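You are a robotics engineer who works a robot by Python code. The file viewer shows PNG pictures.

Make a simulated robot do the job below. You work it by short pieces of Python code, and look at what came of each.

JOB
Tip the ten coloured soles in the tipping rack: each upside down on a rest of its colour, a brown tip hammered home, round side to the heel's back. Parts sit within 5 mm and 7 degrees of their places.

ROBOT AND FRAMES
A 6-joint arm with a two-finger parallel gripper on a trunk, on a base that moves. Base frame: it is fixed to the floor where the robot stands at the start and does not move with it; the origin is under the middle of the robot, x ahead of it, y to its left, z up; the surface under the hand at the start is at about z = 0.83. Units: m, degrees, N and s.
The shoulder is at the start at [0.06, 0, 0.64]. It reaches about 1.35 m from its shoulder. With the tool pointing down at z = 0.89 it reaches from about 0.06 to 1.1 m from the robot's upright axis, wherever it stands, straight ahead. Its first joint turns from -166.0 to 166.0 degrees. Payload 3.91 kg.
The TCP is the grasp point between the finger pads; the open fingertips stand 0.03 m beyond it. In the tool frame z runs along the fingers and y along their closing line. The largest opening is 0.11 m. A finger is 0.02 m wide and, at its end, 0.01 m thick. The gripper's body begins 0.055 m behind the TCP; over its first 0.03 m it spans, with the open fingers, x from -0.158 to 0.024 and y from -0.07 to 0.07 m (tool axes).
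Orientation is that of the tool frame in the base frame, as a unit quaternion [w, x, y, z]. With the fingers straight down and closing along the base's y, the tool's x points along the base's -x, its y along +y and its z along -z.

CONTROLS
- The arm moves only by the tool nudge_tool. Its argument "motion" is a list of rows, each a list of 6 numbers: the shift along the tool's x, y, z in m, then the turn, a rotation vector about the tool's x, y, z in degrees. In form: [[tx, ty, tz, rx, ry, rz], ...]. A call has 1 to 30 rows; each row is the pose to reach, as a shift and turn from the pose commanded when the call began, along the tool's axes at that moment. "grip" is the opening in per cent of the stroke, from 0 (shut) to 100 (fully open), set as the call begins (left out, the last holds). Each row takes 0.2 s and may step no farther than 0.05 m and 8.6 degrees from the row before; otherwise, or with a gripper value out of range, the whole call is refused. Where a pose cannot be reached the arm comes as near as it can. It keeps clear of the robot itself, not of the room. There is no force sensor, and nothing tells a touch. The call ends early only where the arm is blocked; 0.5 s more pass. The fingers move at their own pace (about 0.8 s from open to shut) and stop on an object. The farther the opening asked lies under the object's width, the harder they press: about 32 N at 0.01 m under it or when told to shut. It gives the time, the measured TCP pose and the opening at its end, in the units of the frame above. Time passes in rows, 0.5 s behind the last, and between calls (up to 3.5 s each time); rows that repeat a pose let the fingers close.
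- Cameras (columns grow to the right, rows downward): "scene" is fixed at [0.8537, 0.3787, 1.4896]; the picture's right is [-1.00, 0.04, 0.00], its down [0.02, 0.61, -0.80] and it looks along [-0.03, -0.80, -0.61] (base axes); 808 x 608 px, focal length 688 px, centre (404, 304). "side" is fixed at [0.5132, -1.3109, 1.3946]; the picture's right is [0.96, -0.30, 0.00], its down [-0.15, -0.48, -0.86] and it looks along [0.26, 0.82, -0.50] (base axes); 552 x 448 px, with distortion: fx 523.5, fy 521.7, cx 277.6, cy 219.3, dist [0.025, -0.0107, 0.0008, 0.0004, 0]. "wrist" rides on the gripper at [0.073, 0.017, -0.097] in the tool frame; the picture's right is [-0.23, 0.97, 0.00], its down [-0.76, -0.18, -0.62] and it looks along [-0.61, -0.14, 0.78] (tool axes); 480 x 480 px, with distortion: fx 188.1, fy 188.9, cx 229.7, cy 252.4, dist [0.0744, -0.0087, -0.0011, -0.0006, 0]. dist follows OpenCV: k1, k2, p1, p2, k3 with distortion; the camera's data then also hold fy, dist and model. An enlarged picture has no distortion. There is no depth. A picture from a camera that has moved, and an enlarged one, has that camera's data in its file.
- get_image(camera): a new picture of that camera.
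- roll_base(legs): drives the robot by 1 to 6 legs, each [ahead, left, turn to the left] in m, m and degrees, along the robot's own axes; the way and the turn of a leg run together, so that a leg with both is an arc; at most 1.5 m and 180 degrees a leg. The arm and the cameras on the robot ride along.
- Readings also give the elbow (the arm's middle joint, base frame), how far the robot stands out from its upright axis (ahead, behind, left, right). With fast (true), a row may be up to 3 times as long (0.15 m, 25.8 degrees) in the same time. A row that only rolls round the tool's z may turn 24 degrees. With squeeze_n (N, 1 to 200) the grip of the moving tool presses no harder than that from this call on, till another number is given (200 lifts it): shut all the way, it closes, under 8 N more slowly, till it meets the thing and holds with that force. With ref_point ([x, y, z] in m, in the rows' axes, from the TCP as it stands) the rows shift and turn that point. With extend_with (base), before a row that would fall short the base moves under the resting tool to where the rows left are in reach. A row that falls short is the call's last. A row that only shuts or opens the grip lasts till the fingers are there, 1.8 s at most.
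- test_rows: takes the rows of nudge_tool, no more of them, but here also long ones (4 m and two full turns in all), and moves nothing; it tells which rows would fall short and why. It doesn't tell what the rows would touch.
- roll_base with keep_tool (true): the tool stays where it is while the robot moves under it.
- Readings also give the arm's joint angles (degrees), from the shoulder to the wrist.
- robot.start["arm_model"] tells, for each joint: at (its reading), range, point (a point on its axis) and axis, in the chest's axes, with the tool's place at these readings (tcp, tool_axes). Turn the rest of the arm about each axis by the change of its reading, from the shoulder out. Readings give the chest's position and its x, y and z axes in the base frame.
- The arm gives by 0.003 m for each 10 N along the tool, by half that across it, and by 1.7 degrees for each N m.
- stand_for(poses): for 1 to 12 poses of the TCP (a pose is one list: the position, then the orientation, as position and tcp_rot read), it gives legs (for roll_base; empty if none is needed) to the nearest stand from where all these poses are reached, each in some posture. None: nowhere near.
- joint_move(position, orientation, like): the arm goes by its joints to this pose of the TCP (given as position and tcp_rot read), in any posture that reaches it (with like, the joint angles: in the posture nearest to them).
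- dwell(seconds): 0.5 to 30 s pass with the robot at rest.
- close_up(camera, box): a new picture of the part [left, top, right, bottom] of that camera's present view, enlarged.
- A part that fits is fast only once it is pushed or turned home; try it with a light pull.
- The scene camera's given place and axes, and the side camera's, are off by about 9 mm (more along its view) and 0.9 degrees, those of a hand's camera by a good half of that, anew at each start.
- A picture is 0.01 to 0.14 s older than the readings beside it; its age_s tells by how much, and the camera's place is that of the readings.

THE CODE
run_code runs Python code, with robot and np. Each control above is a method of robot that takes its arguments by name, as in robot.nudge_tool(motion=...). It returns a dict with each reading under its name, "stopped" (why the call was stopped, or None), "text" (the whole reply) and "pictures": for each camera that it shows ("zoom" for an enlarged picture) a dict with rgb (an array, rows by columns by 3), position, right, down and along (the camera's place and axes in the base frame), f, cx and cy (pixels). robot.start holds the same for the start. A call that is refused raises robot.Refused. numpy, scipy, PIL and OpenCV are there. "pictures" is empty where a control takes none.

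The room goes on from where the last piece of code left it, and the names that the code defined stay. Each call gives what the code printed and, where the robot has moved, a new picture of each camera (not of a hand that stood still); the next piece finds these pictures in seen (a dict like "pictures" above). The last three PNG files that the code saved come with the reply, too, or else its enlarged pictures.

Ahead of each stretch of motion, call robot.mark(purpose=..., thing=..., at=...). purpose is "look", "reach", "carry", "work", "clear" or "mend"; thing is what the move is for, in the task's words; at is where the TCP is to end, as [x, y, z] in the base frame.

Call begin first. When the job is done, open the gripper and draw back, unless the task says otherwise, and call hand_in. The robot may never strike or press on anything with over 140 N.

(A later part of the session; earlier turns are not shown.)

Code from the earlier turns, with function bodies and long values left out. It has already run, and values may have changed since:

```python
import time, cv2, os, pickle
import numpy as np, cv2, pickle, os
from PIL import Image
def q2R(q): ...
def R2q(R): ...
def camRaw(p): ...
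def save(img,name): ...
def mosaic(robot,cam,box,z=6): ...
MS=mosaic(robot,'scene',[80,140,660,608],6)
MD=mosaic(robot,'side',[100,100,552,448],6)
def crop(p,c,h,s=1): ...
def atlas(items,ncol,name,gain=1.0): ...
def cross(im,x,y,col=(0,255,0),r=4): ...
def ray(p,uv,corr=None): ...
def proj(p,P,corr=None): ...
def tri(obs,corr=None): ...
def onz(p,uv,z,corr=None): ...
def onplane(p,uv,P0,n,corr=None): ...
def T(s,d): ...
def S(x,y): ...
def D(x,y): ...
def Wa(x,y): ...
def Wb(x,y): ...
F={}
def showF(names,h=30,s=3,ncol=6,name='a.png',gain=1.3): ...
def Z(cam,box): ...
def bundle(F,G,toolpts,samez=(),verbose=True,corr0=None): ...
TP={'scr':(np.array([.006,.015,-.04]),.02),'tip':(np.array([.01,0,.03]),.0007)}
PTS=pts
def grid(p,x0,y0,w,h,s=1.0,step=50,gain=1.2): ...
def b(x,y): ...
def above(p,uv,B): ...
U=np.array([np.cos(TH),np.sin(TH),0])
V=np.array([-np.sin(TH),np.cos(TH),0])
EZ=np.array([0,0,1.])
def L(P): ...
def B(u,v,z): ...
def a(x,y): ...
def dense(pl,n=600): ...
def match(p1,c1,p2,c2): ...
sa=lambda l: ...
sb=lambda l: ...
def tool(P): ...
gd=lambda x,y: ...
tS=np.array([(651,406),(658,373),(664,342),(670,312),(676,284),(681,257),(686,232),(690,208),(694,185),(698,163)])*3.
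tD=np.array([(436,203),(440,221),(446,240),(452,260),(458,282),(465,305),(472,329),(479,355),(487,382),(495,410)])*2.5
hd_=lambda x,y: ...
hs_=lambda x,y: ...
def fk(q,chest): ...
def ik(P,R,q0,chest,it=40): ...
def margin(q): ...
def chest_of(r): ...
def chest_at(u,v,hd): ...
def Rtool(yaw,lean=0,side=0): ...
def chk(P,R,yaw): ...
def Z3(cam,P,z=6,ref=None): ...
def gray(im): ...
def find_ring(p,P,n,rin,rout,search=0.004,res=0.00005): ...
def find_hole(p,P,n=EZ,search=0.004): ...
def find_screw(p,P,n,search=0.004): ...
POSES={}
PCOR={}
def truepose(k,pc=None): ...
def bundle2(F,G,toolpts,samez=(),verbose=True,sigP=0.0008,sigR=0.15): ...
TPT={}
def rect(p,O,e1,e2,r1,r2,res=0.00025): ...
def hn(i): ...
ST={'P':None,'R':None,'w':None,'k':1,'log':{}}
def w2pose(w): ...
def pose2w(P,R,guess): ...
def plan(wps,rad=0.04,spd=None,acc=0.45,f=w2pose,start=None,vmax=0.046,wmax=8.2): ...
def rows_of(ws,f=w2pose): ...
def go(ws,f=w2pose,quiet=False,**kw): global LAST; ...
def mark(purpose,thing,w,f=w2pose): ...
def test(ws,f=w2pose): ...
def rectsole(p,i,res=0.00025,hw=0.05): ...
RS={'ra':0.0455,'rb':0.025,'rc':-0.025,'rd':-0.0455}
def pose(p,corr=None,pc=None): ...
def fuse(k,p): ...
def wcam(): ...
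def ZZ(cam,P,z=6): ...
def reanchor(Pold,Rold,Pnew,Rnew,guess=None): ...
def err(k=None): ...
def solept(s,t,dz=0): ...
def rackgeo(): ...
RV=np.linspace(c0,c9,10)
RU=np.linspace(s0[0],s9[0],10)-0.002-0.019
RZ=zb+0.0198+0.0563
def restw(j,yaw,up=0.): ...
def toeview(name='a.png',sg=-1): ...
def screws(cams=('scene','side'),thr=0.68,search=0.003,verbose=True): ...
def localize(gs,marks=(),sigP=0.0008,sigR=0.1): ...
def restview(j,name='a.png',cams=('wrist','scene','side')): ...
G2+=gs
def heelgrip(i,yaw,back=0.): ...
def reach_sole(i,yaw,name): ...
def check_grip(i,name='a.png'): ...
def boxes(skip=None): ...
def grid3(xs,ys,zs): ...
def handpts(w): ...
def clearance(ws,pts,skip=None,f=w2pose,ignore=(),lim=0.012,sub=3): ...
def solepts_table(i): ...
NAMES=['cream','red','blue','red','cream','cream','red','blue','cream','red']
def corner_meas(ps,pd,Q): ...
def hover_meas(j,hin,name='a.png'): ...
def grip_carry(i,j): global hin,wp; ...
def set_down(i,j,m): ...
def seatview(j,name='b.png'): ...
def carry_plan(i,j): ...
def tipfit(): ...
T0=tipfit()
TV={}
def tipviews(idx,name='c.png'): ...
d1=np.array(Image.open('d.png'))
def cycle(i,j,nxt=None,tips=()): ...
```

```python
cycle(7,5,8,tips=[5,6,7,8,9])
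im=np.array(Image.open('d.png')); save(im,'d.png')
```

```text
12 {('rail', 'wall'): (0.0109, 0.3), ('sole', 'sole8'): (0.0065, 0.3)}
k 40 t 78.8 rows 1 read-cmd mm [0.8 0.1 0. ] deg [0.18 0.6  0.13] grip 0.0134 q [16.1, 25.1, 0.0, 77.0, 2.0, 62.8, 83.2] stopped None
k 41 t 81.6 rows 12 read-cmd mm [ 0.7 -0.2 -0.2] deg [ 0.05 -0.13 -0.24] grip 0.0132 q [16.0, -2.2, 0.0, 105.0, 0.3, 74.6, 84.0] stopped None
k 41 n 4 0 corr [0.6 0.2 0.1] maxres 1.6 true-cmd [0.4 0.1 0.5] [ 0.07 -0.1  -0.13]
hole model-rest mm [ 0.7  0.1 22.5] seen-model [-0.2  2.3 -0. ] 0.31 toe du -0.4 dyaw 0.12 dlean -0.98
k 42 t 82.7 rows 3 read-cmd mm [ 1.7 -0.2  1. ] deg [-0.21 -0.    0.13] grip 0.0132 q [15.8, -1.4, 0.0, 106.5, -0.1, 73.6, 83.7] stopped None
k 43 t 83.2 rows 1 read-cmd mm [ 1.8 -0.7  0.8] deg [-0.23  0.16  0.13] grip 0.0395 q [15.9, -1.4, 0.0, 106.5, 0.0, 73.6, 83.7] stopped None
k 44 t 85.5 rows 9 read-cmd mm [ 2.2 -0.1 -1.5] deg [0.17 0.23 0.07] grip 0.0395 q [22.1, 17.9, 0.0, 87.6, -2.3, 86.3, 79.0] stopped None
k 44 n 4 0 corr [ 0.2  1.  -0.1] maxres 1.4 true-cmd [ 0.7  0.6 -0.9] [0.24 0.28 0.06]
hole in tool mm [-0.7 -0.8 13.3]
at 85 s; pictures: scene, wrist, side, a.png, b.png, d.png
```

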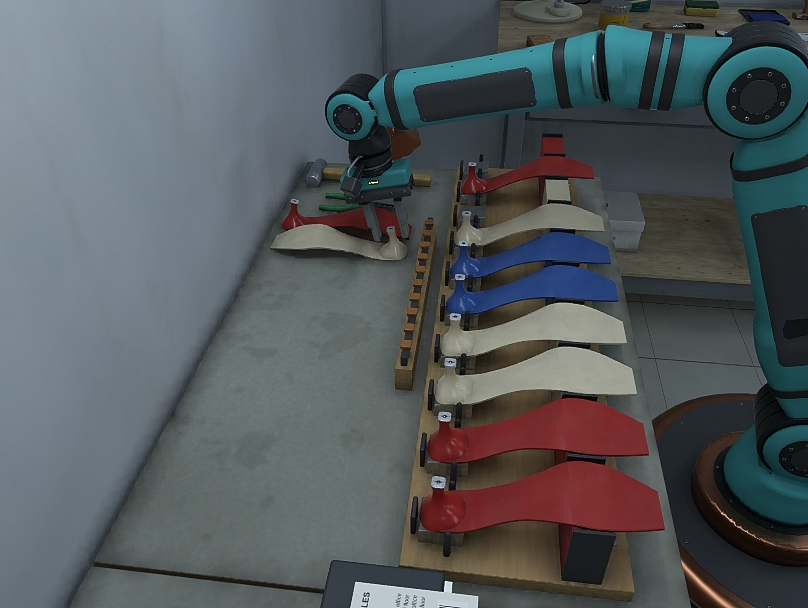

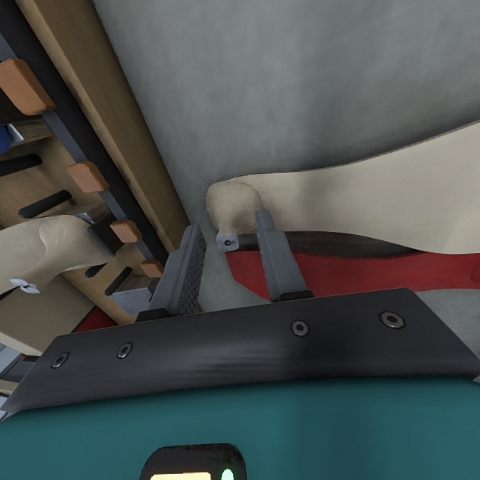

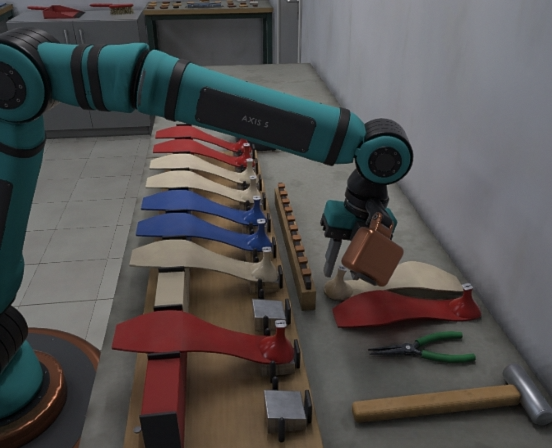

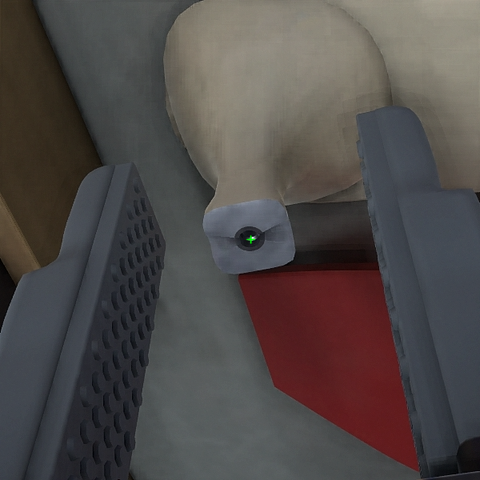

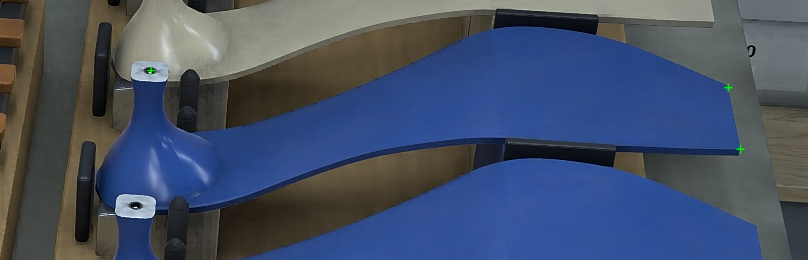

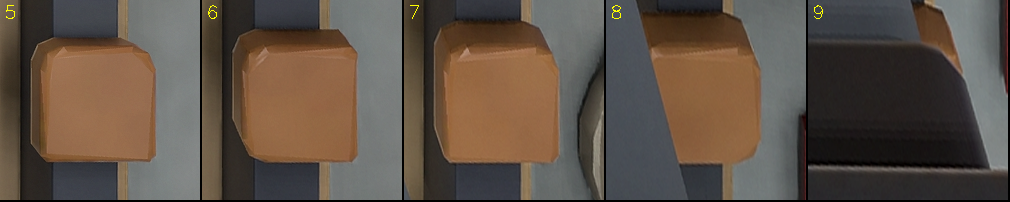

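```python
tipviews([6,7,8,9],'d.png'); d1=np.array(Image.open('d.png'))
cycle(8,7,9)
save(d1,'d.png')
```

```text
27 {('sole', 'sole9'): (0.0095, 0.3)}
k 45 t 86.0 rows 1 read-cmd mm [ 2.1 -0.  -1. ] deg [0.25 0.32 0.06] grip 0.0131 q [22.0, 17.9, 0.0, 87.5, -2.3, 86.4, 79.0] stopped None
k 46 t 92.0 rows 27 read-cmd mm [1.  1.  0.2] deg [ 0.    0.   -0.33] grip 0.0131 q [33.0, 3.2, 0.0, 99.1, 0.0, 77.6, -112.8] stopped None
k 46 n 3 0 corr [ 0.3 -1.2  0.3] maxres 3.1 true-cmd [ 0.7 -0.3  0.4] [-0.01 -0.04 -0.33]
hole model-rest mm [ 1.  -0.3 22.4] seen-model [-0.1 -0.4 -0. ] 0.7 toe du -0.4 dyaw 0.23 dlean -0.17
k 47 t 92.9 rows 3 read-cmd mm [ 0.8 -0.   0.6] deg [-0.03  0.16  0.01] grip 0.0131 q [32.9, 3.5, 0.0, 100.9, -0.2, 75.7, -113.2] stopped None
k 48 t 93.4 rows 1 read-cmd mm [ 0.7 -0.2  0.7] deg [ 0.06  0.08 -0.06] grip 0.0388 q [33.0, 3.5, 0.0, 101.1, -0.1, 75.5, -113.2] stopped None
k 49 t 96.3 rows 12 read-cmd mm [ 1.4  1.9 -1.5] deg [ 0.11  0.25 -0.1 ] grip 0.0388 q [25.7, 27.8, 0.0, 72.8, 4.6, 64.4, -107.1] stopped None
k 49 n 4 0 corr [ 0.2 -1.2  0.8] maxres 3.4 true-cmd [ 0.3  0.1 -0.1] [ 0.06  0.2  -0.11]
hole in tool mm [ 0.1 -0.3 13.9]
at 96 s; pictures: scene, wrist, side, a.png, b.png, d.png
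```

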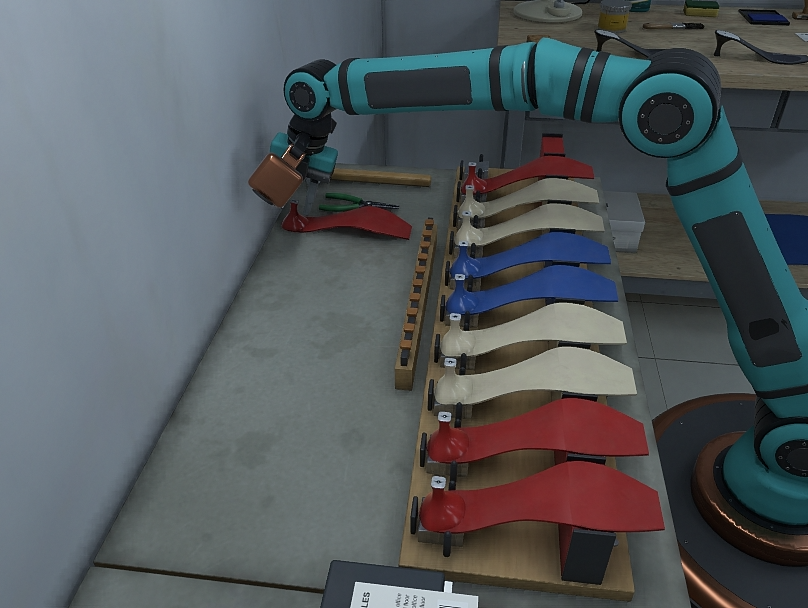

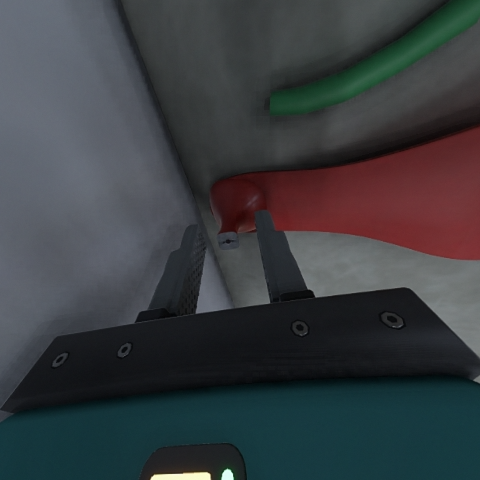

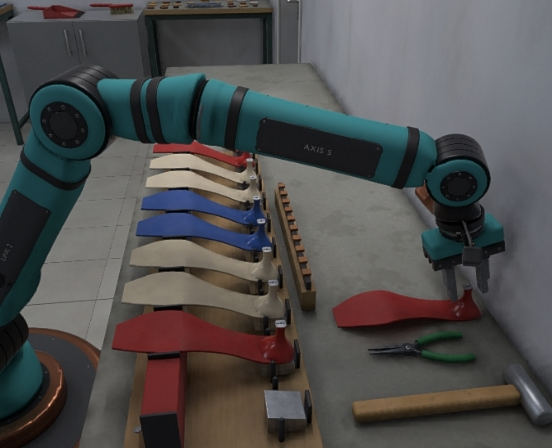

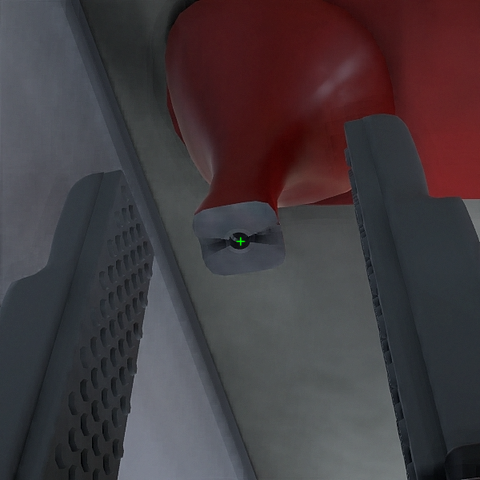

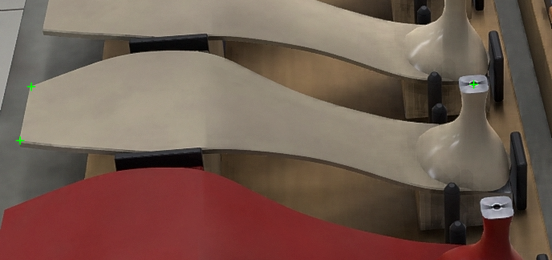

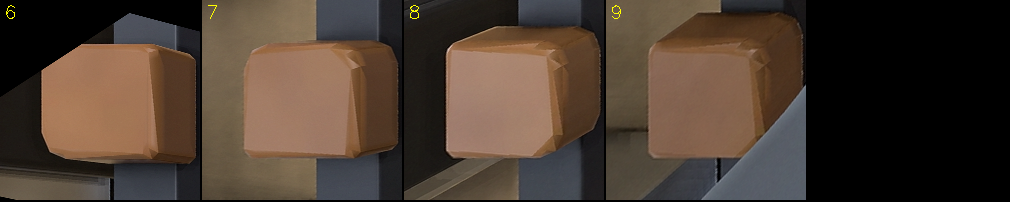

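```python
cycle(9,9,None)
```

```text
13 {('rail', 'wall'): (0.0111, 0.3)}
k 50 t 96.8 rows 1 read-cmd mm [ 1.3  2.1 -1. ] deg [ 0.04  0.33 -0.18] grip 0.0134 q [25.7, 27.9, 0.0, 72.7, 4.6, 64.6, -107.1] stopped None
k 51 t 100.1 rows 13 read-cmd mm [-0.2  0.7 -1.1] deg [ 0.27  0.13 -0.07] grip 0.0133 q [47.1, 11.4, 0.0, 89.0, 1.5, 77.9, -127.3] stopped None
k 51 n 3 0 corr [ 1.3 -1.3  1. ] maxres 2.5 true-cmd [ 1.  -1.   0.3] [ 0.19  0.19 -0.12]
hole model-rest mm [ 1.3 -0.9 22.3] seen-model [-0.3 -0.6 -0. ] 0.72 toe du -0.6 dyaw -0.08 dlean 0.22
k 52 t 101.1 rows 3 read-cmd mm [ 1.2 -0.3  0.6] deg [0.27 0.35 0.01] grip 0.0133 q [47.0, 11.5, 0.0, 91.1, 1.5, 75.7, -127.3] stopped None
k 53 t 101.7 rows 1 read-cmd mm [ 1.   0.1 -1.1] deg [ 0.31 -0.13  0.01] grip 0.0391 q [47.1, 11.4, 0.0, 91.4, 1.9, 75.2, -127.5] stopped None
at 102 s; pictures: scene, wrist, side, c.png, b.png
```

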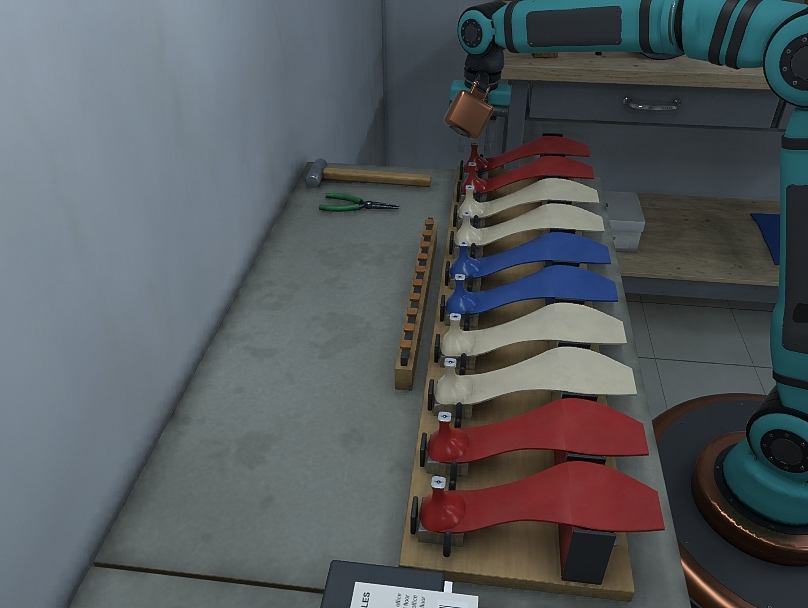

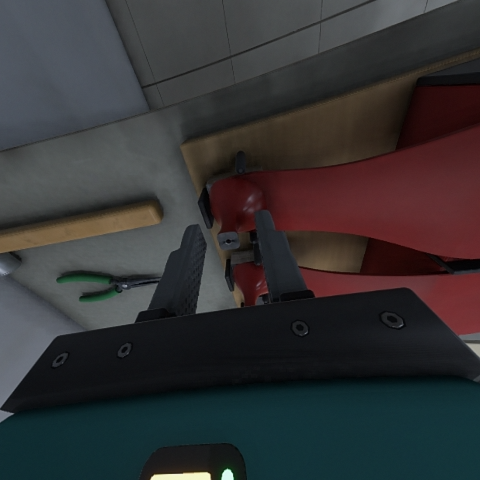

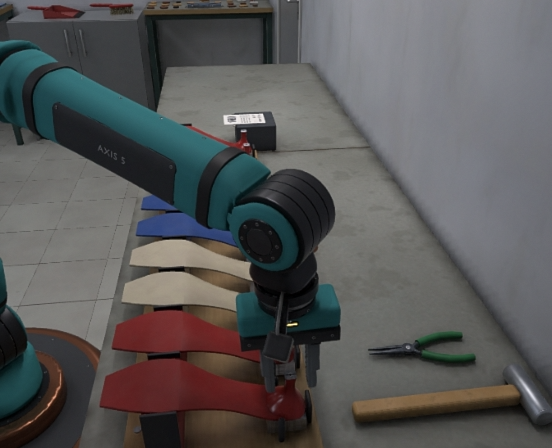

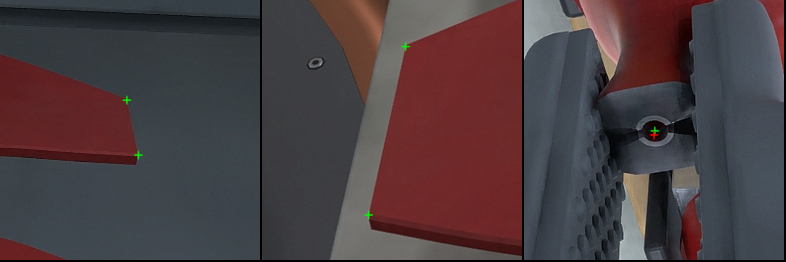

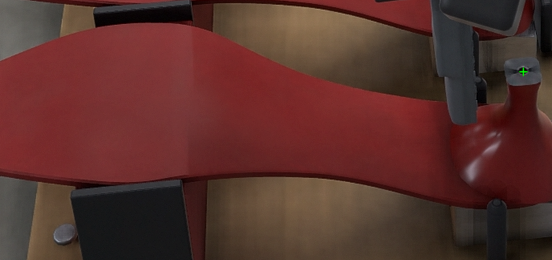

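```python
def fixname(g):
    p,uv,k,n,sx,sy,sig=g
    if n in RS and sx==-1: return (p,uv,k,'m'+n[1],1,0,sig)
    return g
G2=[fixname(g) for g in G2]
for n in('ra','rb','rc','rd'):
    TP['m'+n[1]]=(TPT[n]*[-1,1,1],.001); TPT['m'+n[1]]=TPT[n]*[-1,1,1]; TP[n]=(TPT[n].copy(),.002)
t0=time.time()
bundle2(F,G2,TP,samez=[['H%d'%i for i in range(10)]],sigP=0.0007,sigR=0.1); print(time.time()-t0)
print([L(PTS[n]) for n in('H0','H9','a0f+')]); rackgeo()
for k in sorted(PCOR):
    if k in ST['log']: e,er=err(k); print(k,L(ST['log'][k][0]).round(2),(e*1000).round(1),er.round(2))
```

```text
scene [-0.18  0.15  0.41] [-1.8 -0.1  0.4]
side [-0.12 -0.21 -0.06] [-0.1 -3.3 -1.1]
wrist [-0.24 -0.26 -0.05] [ 1.5 -3.8  5. ]
 pose 0 [ 0.02 -0.01  0.01] [-0.2  0.7 -0.9]
 pose 1 [ 0.02 -0.01 -0.03] [-0.6  0.2  0.2]
 pose 2 [-0.02  0.04 -0.04] [0.2 0.2 0.2]
 pose 6 [ 0.01  0.01 -0.02] [ 0.4 -0.1 -0.7]
 pose 8 [ 0.02  0.02 -0.01] [ 0.8 -0.6  0.3]
 pose 9 [0.01 0.03 0.01] [-0.2 -0.4  0.3]
 pose 11 [-0.    0.   -0.04] [-0.5  0.1  0.4]
 pose 14 [-0.02  0.01 -0.  ] [0.2 0.5 0.3]
 pose 16 [-0.    0.03  0.04] [-0.1  0.1  0.1]
 pose 19 [0.01 0.   0.01] [ 0.  -0.5  0.1]
 pose 21 [ 0.01 -0.01  0.01] [-0.8 -0.2  0.3]
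 pose 24 [ 0.01  0.   -0.02] [ 0.1 -0.1  0.1]
 pose 26 [ 0.01 -0.01  0.01] [-0.  -0.2 -0.3]
 pose 29 [-0.01  0.02  0.  ] [0.3 0.4 0.1]
 pose 31 [-0.01 -0.06  0.03] [-0.1  0.1 -0.1]
 pose 34 [ 0.   -0.02  0.03] [ 0.2 -0.2 -0.2]
 pose 36 [-0.    0.01  0.  ] [0.1 0.1 0. ]
 pose 39 [-0.01  0.01  0.02] [-0.1 -0.2 -0.1]
 pose 41 [-0.01  0.02  0.01] [ 0.   0.3 -0.1]
 pose 44 [-0.02 -0.01 -0.01] [-0.4  0.8 -0.3]
 pose 46 [ 0.01 -0.   -0.  ] [-0.3 -0.2 -0.3]
 pose 49 [ 0.01 -0.    0.  ] [ 0.2 -0.3 -0. ]
 pose 51 [0.   0.01 0.  ] [ 0.6 -0.2  0.1]
rms mm 0.167 tool {'scr': array([ 0.0055,  0.0165, -0.0488]), 'tip': array([0.0098, 0.0006, 0.0297]), 'ra': array([ 0.0234,  0.0459, -0.0643]), 'rb': array([ 0.0235,  0.0252, -0.0643]), 'rc': array([ 0.0235, -0.0253, -0.0643]), 'rd': array([ 0.0235, -0.046 , -0.0642]), 'ma': array([-0.0234,  0.0458, -0.0645]), 'mb': array([-0.0238,  0.0251, -0.0645]), 'mc': array([-0.0235, -0.025 , -0.0644]), 'md': array([-0.0232, -0.046 , -0.0643])}
   toe1+ wrist 2 [0.02 0.88]
8.600142478942871
[array([0.9325, 0.0973, 0.8716]), array([ 1.1204, -0.5648,  0.8716]), array([0.7722, 0.0924, 0.8693])]
zb 0.8391474716505715 tops [0.772  0.0919 0.8678] [0.8196 0.0919 0.8591] [ 0.7713 -0.7776  0.8679] [ 0.8189 -0.7776  0.8592]
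posts [0.7879 0.1028 0.8391] [ 0.7869 -0.789   0.8391] stops [0.8234 0.0831 0.8391] [ 0.8224 -0.769   0.8391] a0 [0.7722 0.0924 0.8693] [0.7722 0.0491 0.8693]
div [0.6698 0.1181 0.8391] [0.6694 0.0253 0.8391]
1 [ 0.76 -0.36  1.13] [ 0.9  0.6 -1.3] [ 0.04  0.13 -0.01]
2 [0.93 0.1  0.89] [0.3 0.5 0.1] [0.22 0.2  0.14]
6 [ 0.8  -0.11  0.95] [-0.2  0.2 -0.1] [-0.21  0.43 -0.16]
8 [ 0.8  -0.11  0.93] [-0.4  0.6 -0.1] [-0.18  0.11  0.14]
9 [1.12 0.02 0.88] [-0.6  2.2 -0.8] [-0.11  0.18  0.06]
11 [0.8  0.07 0.95] [ 0.1  1.7 -0.3] [-0.14  0.09 -0.03]
14 [ 0.94 -0.05  0.89] [-0.3  1.4 -0.4] [-0.17  0.11 -0.1 ]
16 [ 0.8  -0.3   0.95] [-0.2 -0.2 -0.5] [0.15 0.05 0.19]
19 [ 1.12 -0.12  0.88] [-0.5  0.7 -0.2] [-0.13  0.19  0.19]
21 [ 0.8  -0.02  0.95] [-0.4  0.7 -1.2] [-0.06  0.03  0.09]
24 [ 0.94 -0.2   0.89] [-0.4  0.5 -0.9] [ 0.11 -0.1   0.24]
26 [ 0.8  -0.21  0.95] [-0.5  0.1 -0.3] [-0.01  0.28 -0.29]
29 [ 1.12 -0.27  0.88] [-0.4  0.2 -0.6] [ 0.05  0.27 -0.14]
31 [ 0.8  -0.48  0.95] [-0.6  0.6  0.8] [ 0.17 -0.05  0.15]
34 [ 0.94 -0.34  0.89] [0.2 1.  0.1] [-0.14  0.07  0.12]
36 [ 0.8  -0.67  0.95] [-0.3 -0.2  0.2] [0.26 0.01 0.12]
39 [ 1.12 -0.42  0.88] [ 0.1  0.5 -0.4] [0.14 0.18 0.21]
41 [ 0.8  -0.39  0.95] [-0.2  0.1  0.3] [ 0.07 -0.12 -0.2 ]
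44 [ 0.94 -0.49  0.89] [ 0.2  0.3 -1. ] [0.22 0.26 0.04]
46 [ 0.8  -0.57  0.95] [-0.   0.6 -0.1] [-0.02 -0.03 -0.33]
49 [ 1.12 -0.56  0.89] [ 0.  1. -1.] [ 0.04  0.22 -0.08]
51 [ 0.8  -0.76  0.95] [ 0.2 -0.  -0.5] [ 0.18  0.18 -0.1 ]
at 102 s; pictures: none, as the robot has not moved
```

```python
T0=tipfit(); RU=np.linspace(.8234,.8224,10)-.021+.0003; RV=np.linspace(.0708,-.7570,10); RZ=0.9153
lib11=r'''
def screws(cams=('scene','side'),thr=0.68,search=0.003,verbose=False):
    k=ST['k']; P,R=truepose(k); w=POSES[k][2]; out=[]
    for cam in cams:
        t=pose(dict(robot.start['pictures'][cam],cam=cam))[1]; d=(t-P)@R; d/=np.linalg.norm(d); c=[]
        if abs(d[0])>0.35:
            c+=[(n,1,0,TPT[n],R[:,0]) for n in(RS if d[0]>0 else('ma','mb','md'))]
        if abs(d[1])>0.35:
            sy=int(np.sign(d[1])); q=TPT['scr']; c+=[('scr',sx,sy,np.array([sx*q[0],sy*(w/2+q[1]),q[2]]),R[:,1]) for sx in(-1,1)]
        if not c: continue
        p=ZZ(cam,P+R@np.mean([x[3] for x in c],0),6)
        for n,sx,sy,q,nn in c:
            Q=P+R@q; uv0=proj(p,Q)
            if not(20<uv0[0]<p['rgb'].shape[1]-20 and 20<uv0[1]<p['rgb'].shape[0]-20): continue
            uv,sc=find_screw(p,Q,nn,search)
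            if verbose: print(cam,n,sx,(uv-uv0).round(1),round(sc,2),end=' | ')
            if sc>thr: out.append((dict(p,rgb=None),uv,k,n,sx,sy,.00015))
    if verbose: print()
    return out
def bias(v): return np.array([-.0003,.0004+.0012*np.clip((v+.25)/.3,0,1),-.0003])
TD=0.0228   # the head's top lies this far beyond the TCP
def tipgrip(i,yaw,up=0.):
    P=L(T0[i]); return np.r_[P+[0,0,TD+up]-bias(P[1]),yaw,0.1,0]
'''
open('lib11.py','w').write(lib11); exec(lib11)
def reach_tip(i,yaw):
    g=ST['w']; zt=max(g[2]+.03,0.975)
    ws=plan([np.r_[g[:2],zt,g[3:]],np.r_[tipgrip(i,yaw)[:2],.972,yaw,0.1,0],tipgrip(i,yaw,.012),tipgrip(i,yaw)],rad=[0.02,0.03,.005],spd=[.6,1,0.5,.25])
    c=clearance(ws,handpts(.032),ignore=[('finger','strip')],lim=.008); print(len(ws),c)
    mark('reach','brown tip',ws[-1]); go(ws,grip=28)
def look_tip(i):
    pw=ZZ('wrist',T0[i],6); gs=screws(); G2.extend(gs); localize(gs); Pt,Rt=truepose(ST['k'])
    print('tip in tool mm',((T0[i]-Pt)@Rt*1000).round(1))
    im=rect(pw,T0[i],U,-V,(-.018,.018),(-.018,.018),0.0001).copy(); cross(im,180,180); save(im*1.3,'a.png'); return pw
reach_tip(9,90); pw=look_tip(9)
pd=ZZ('side',T0[9],6); save(pd['rgb']*1.4,'b.png')
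```

```text
[ 0.8665 -0.3429  0.8812] [-0.036 -0.181]
11 {('finger', 'rheel9'): (0.0051, 1.0)}
k 54 t 104.3 rows 11 read-cmd mm [1.9 0.2 0.3] deg [ 0.1  -0.14 -0.24] grip 0.0311 q [25.4, 7.5, 0.0, 98.9, 0.1, 73.3, -105.4] stopped None
k 54 n 5 0 corr [ 0.3  0.3 -0.9] maxres 0.2 true-cmd [ 0.7 -0.3 -0.5] [ 0.01 -0.09 -0.2 ]
tip in tool mm [-0.7  1.1 22.6]
at 104 s; pictures: scene, wrist, side, a.png, b.png
```

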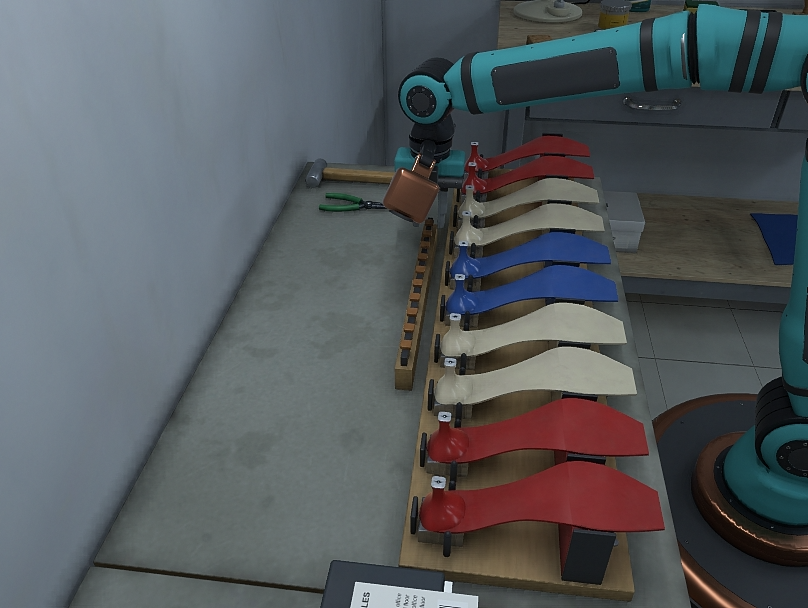

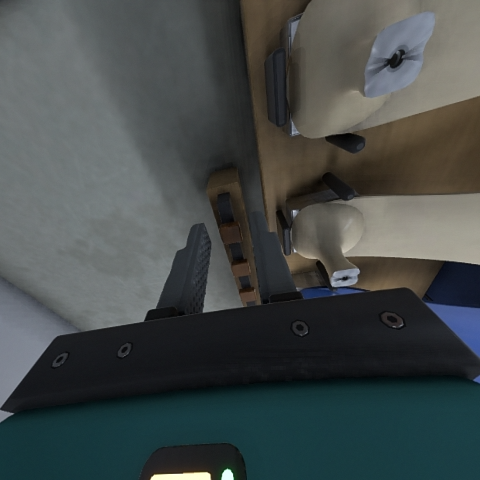

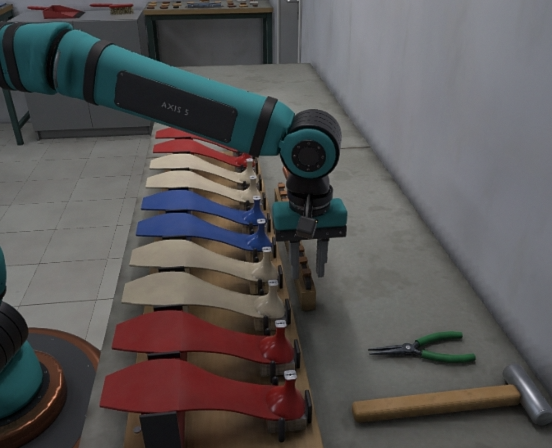

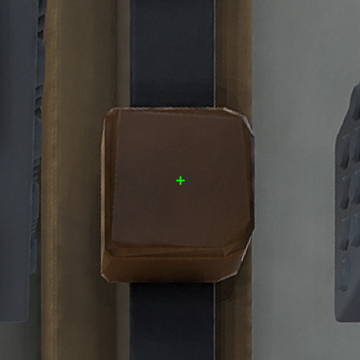

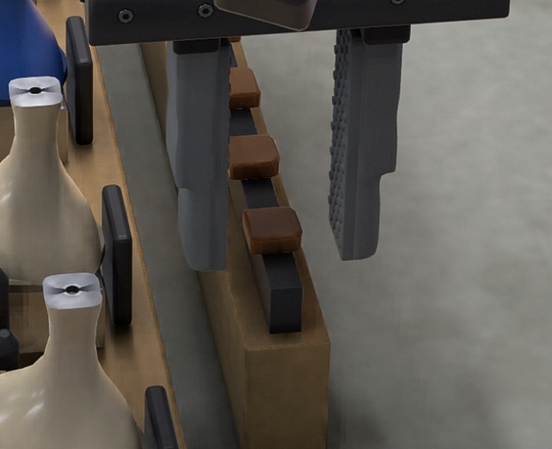

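```python
HR={}
def meas_holes(js):
    it=[]
    for j in js:
        P=HR.get(j,B(RU[j],RV[j],RZ)); obs=[]
        for c in('scene','side'):
            p=ZZ(c,P,6); uv,sc=find_hole(p,P,EZ,0.003); im,x0,y0=crop(p,uv,35,2); im=im.copy(); cross(im,(uv[0]-x0)*2,(uv[1]-y0)*2); cv2.putText(im,'%d %.2f'%(j,sc),(2,12),0,.45,(255,255,0),1); it.append(im)
            if sc>0.6: obs.append((p,uv))
        if len(obs)==2: Q,e=tri(obs)
        elif obs: Q,e=onz(*obs[0],RZ),[0]
        else: continue
        HR[j]=Q; print(j,len(obs),((L(Q)-[RU[j],RV[j],RZ])*1000).round(2),round(e[0]*1000,2))
    atlas(it,8,'c.png')
meas_holes([9,8,7,6])
Pt,Rt=truepose(ST['k']); d=L(T0[9]-Pt); w=ST['w'].copy(); w[0]+=d[0]; w[1]+=d[1]*.5
go([w]); r=go([w],grip=0)
```

```text
9 1 [-0.07 -0.88  0.  ] 0
8 1 [ 0.04 -0.87  0.  ] 0
7 1 [ 0.16 -0.7   0.  ] 0
6 1 [ 0.39 -1.06  0.  ] 0
k 55 t 105.0 rows 1 read-cmd mm [ 0.  -1.6  0.3] deg [ 0.1  -0.14 -0.24] grip 0.0311 q [25.5, 7.4, 0.0, 99.1, 0.2, 73.2, -105.4] stopped None
k 56 t 106.0 rows 1 read-cmd mm [-0.  -1.3  0.8] deg [ 0.09  0.03 -0.24] grip 0.0138 q [25.5, 7.4, 0.0, 99.0, 0.2, 73.3, -105.4] stopped None
at 106 s; pictures: scene, wrist, side, c.png
```

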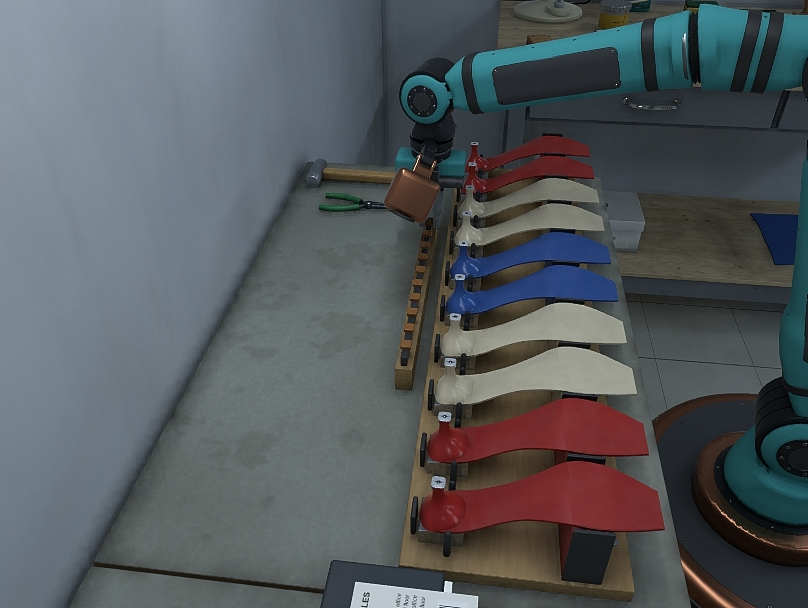

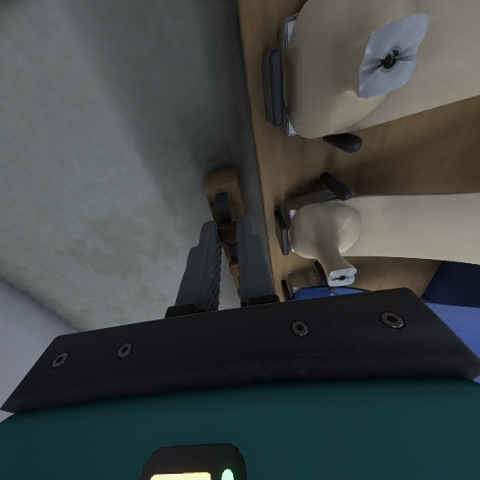

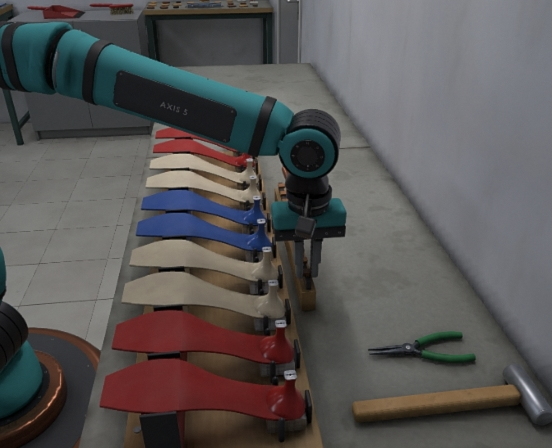

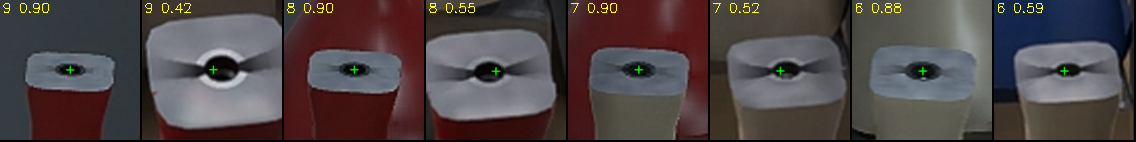

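```python
def find_hole2(p,P,search=0.003):
    a=find_ring(p,P,EZ,0.0026,0.0042,search); b=find_ring(p,P,EZ,0.00165,0.0026,search)
    return a if a[1]>b[1] else b
def meas_holes(js,name='c.png'):
    it=[]
    for j in js:
        P=HR.get(j,B(RU[j],RV[j],RZ)); obs=[]
        for c in('scene','side'):
            p=ZZ(c,P,6); uv,sc=find_hole2(p,P); im,x0,y0=crop(p,uv,25,2); im=im.copy(); cross(im,(uv[0]-x0)*2,(uv[1]-y0)*2); cv2.putText(im,'%d %.2f'%(j,sc),(2,12),0,.45,(255,255,0),1); it.append(im)
            if sc>0.62: obs.append((p,uv))
        if len(obs)==2: Q,e=tri(obs)
        elif obs: Q,e=onz(*obs[0],RZ),[0]
        else: continue
        HR[j]=Q; print(j,len(obs),((L(Q)-[RU[j],RV[j],RZ])*1000).round(2),round(e[0]*1000,2))
    atlas(it,10,name)
meas_holes([9,8,7,6])
g=ST['w'].copy(); h=L(HR[9]); hov=np.r_[h[:2]-bias(h[1])[:2]-[.0005,0],RZ+.030+.0286,90,0.1,0]
ws=plan([g+[0,0,.035,0,0,0],np.r_[g[:2],.985,g[3:]],hov+[0,0,.016,0,0,0],hov],rad=[.005,.03,.012],spd=[.3,.8,1,.4])
mark('carry','brown tip',hov+[0,0,-.025,0,0,0]); go(ws)
Pt,Rt=truepose(ST['k'])
pw=ZZ('wrist',Pt+Rt@[0,0,.04],6); pd=ZZ('side',Pt+Rt@[0,0,.04],6); ps=ZZ('scene',Pt+Rt@[0,0,.04],6)
save(pw['rgb']*1.4,'a.png'); atlas([pd['rgb'],crop(ps,proj(ps,Pt+Rt@[0,0,.04]),112,2)[0]],2,'b.png',1.4)
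```

```text
9 2 [-0.06 -0.04  0.38] 0.02
8 2 [-0.01 -0.23  0.31] 0.04
7 2 [ 0.11 -0.01  0.33] 0.0
6 2 [ 0.38 -0.6   0.23] 0.03
k 57 t 108.7 rows 11 read-cmd mm [ 0.9  0.6 -0.8] deg [ 0.06  0.35 -0.24] grip 0.0138 q [46.6, 11.8, 0.0, 86.1, -0.1, 82.1, -126.6] stopped None
at 109 s; pictures: scene, wrist, side, c.png, a.png, b.png
```

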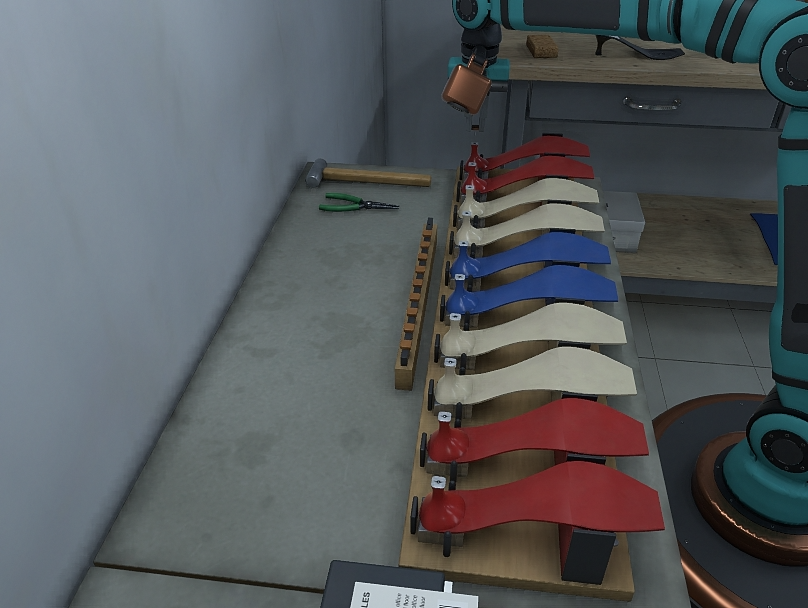

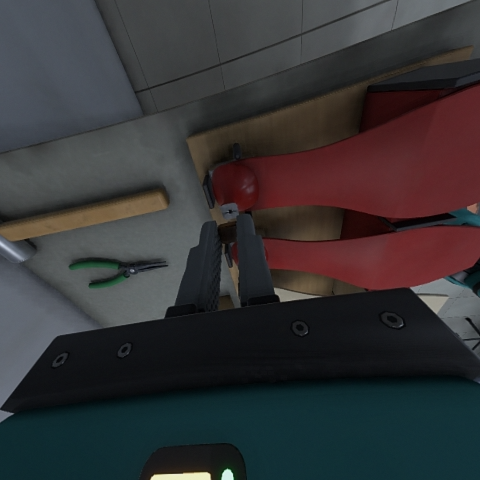

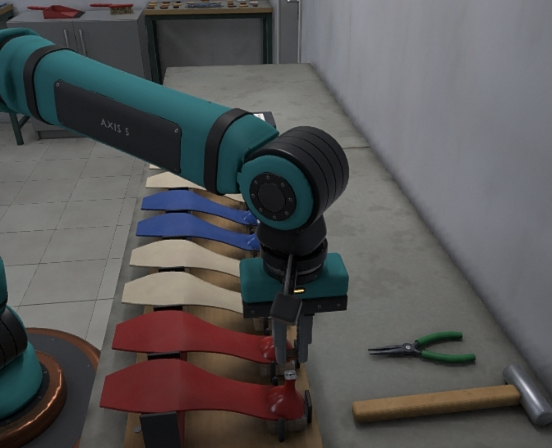

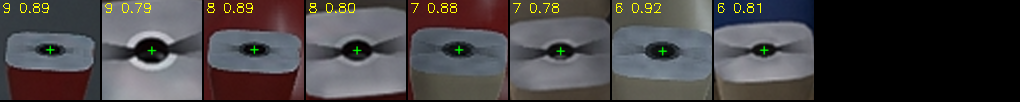

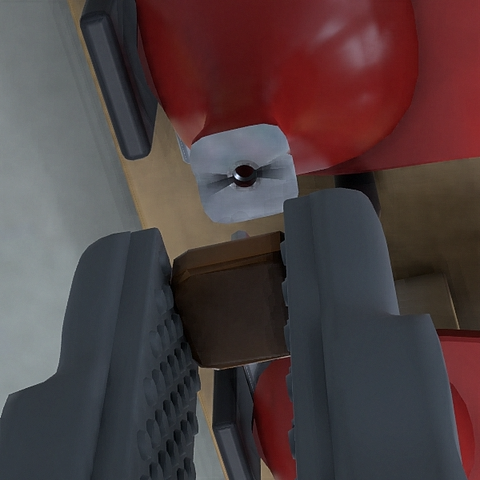

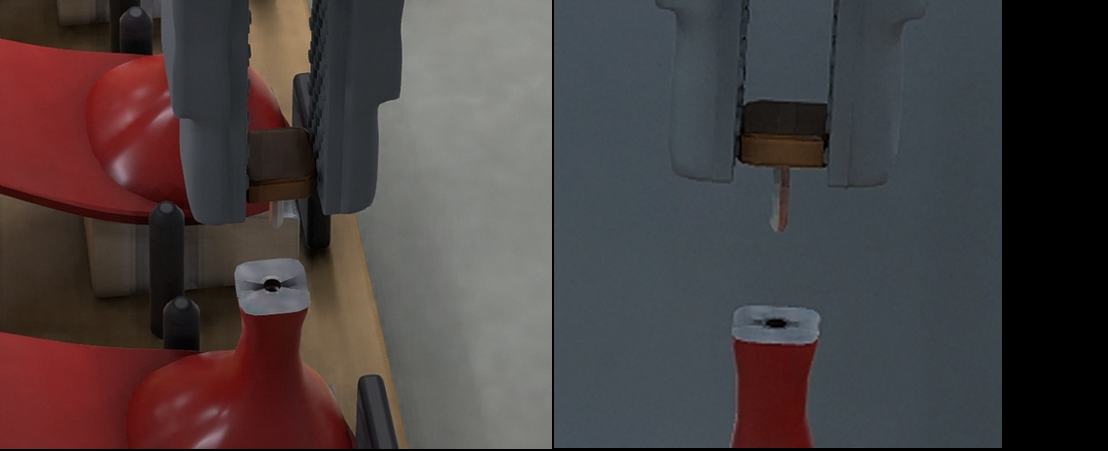

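```python
gs=screws(); G2.extend(gs); uvh,sc=find_hole2(pw,HR[9]); print(uvh,sc,proj(pw,HR[9]))
localize(gs,[(pw,uvh,HR[9])]); Pt,Rt=truepose(ST['k']); print(proj(pw,HR[9]))
_,x0,y0=crop(ps,proj(ps,POSES[ST['k']][0]+POSES[ST['k']][1]@[0,0,.04]),112,2)
Pp,e=tri([(pd,(277,227)),(ps,(x0+225/2,y0+232/2))]); print('pin point tool',((Pp-Pt)@Rt*1000).round(2),e,'rel hole',(L(Pp-HR[9])*1000).round(2),proj(pw,Pp))
def headrect(pw,z,res=0.00006,h=.011):
    Pt,Rt=truepose(pw['k']); return rect(pw,Pt+Rt@[0,0,z],Rt[:,1],-Rt[:,0],(-h,h),(-h,h),res)
im=np.clip(headrect(pw,.0226)*2.2,0,255).astype(np.uint8); cross(im,183.3,183.3)
im2=np.clip(headrect(pw,.0286)*2.2,0,255).astype(np.uint8); cross(im2,183.3,183.3); atlas([im,im2],2,'a.png')
```

```text
[249.6658 174.0476] 0.5747296810150146 [243.9358 174.9464]
k 57 n 2 1 corr [ 0.3  0.  -0.2] maxres 1.5 true-cmd [ 1.2  0.4 -0.1] [-0.    0.19 -0.18]
[246.5627 174.5363]
pin point tool [ 0.7   0.3  41.45] [np.float64(0.00014476239690700715), np.float64(0.00014476239690684368)] rel hole [ 0.62 -0.67 16.69] [240.8704 228.909 ]
at 109 s; pictures: a.png
```

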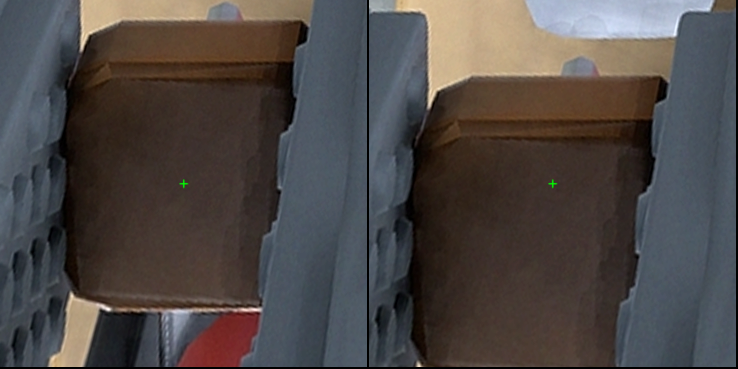

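```python
localize(gs,[(pw,np.array([244,175.5]),HR[9])]); Pt,Rt=truepose(ST['k'])
pin=np.array([.0002,.0002,.0413]); d=L(HR[9]-(Pt+Rt@pin)); print(d*1000)
hw_=onz(pw,(244,175.5),HR[9][2]); print('by wrist',L(hw_-(Pt+Rt@pin))*1000)
w=ST['w'].copy(); w[:2]+=d[:2]; w[3]+=.2; w[4]+=.15; w[:2]+=L(ST['R']@pin-Rtool(*w[3:])@pin)[:2]
wa=w+[0,0,d[2]+.005,0,0,0]; wb=w+[0,0,d[2]-.005,0,0,0]
go(plan([wa,wb],spd=[.2,.08],rad=.002))
def tipside(j,name='b.png'):
    P=HR[j]+[0,0,.008]; pd=ZZ('side',P,6); ps=ZZ('scene',P,6)
    atlas([rect(p,HR[j],U,-EZ,(-.022,.022),(-.03,.014),0.0001) for p in(pd,ps)],2,name,1.5); return ps,pd
gs=screws(); localize(gs); Pt,Rt=truepose(ST['k']); print('pin point rel hole',(L(Pt+Rt@pin-HR[9])*1000).round(2))
ps,pd=tipside(9); pw=ZZ('wrist',Pt+Rt@[0,0,.04],6); save(np.clip(headrect(pw,.0226)*2.2,0,255),'a.png')
```

```text
k 57 n 2 1 corr [ 0.1 -0.1 -0. ] maxres 0.3 true-cmd [1.  0.3 0.1] [ 0.    0.29 -0.16]
[ -0.4264   0.3366 -17.0391]
by wrist [ -0.3346   0.3331 -17.0391]
k 58 t 109.9 rows 4 read-cmd mm [ 1.1  0.6 -1.4] deg [ 0.03 -0.07  0.13] grip 0.0138 q [46.7, 11.8, 0.0, 88.4, 0.3, 79.5, -127.3] stopped None
k 58 n 2 0 corr [-0.2  0.2  0.1] maxres 0.3 true-cmd [ 0.9  0.8 -1.2] [ 0.02 -0.08  0.14]
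pin point rel hole [ 0.2   0.54 -6.37]
at 110 s; pictures: scene, wrist, side, b.png, a.png
```

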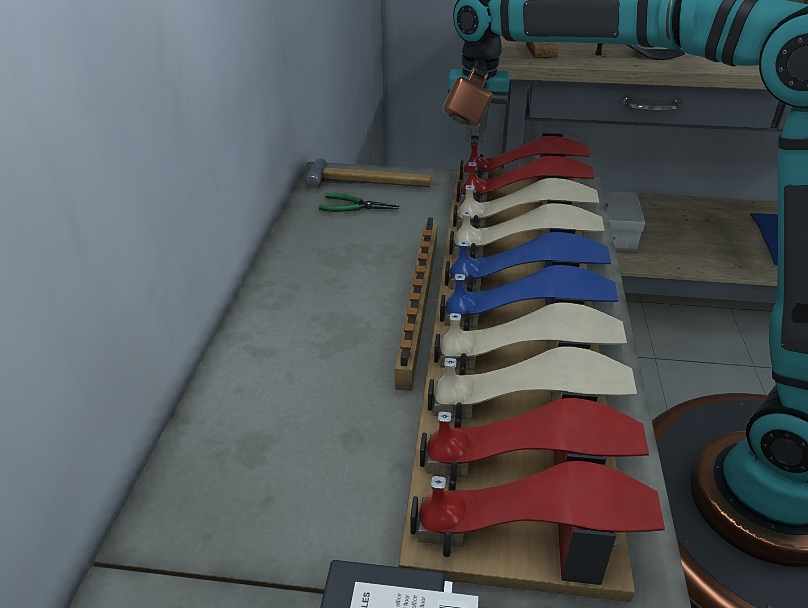

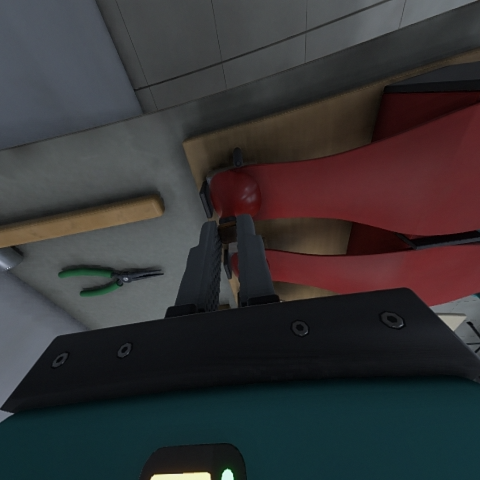

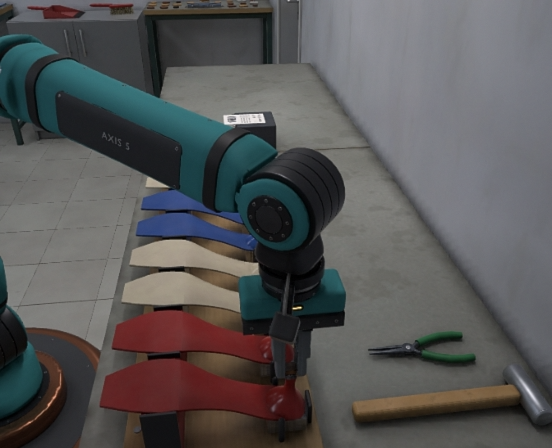

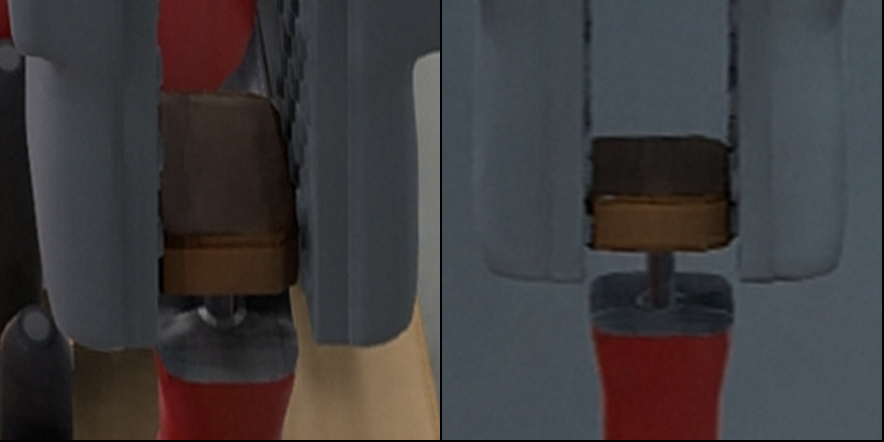

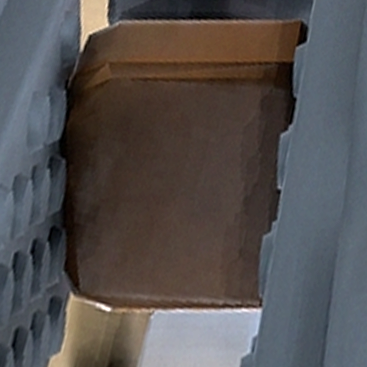

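```python
w=ST['w']+[0,-.0003,-.0035,0,0,0]
mark('work','brown tip',w); go(plan([w],spd=[.05]))
gs=screws(); localize(gs); Pt,Rt=truepose(ST['k']); print('pin point rel hole',(L(Pt+Rt@pin-HR[9])*1000).round(2))
ps,pd=tipside(9); pw=ZZ('wrist',Pt+Rt@[0,0,.04],6); save(np.clip(headrect(pw,.0226)*2.2,0,255),'a.png')
```

```text
k 59 t 110.6 rows 2 read-cmd mm [ 0.5  0.6 -0.8] deg [ 0.03 -0.07  0.13] grip 0.0138 q [46.7, 11.8, 0.0, 88.7, 0.3, 79.1, -127.3] stopped None
k 59 n 3 0 corr [ 0.  -0.1  0.3] maxres 0.5 true-cmd [ 0.6  0.5 -0.4] [ 0.03 -0.09  0.14]
pin point rel hole [-0.11 -0.02 -9.03]
at 111 s; pictures: scene, wrist, side, b.png, a.png
```

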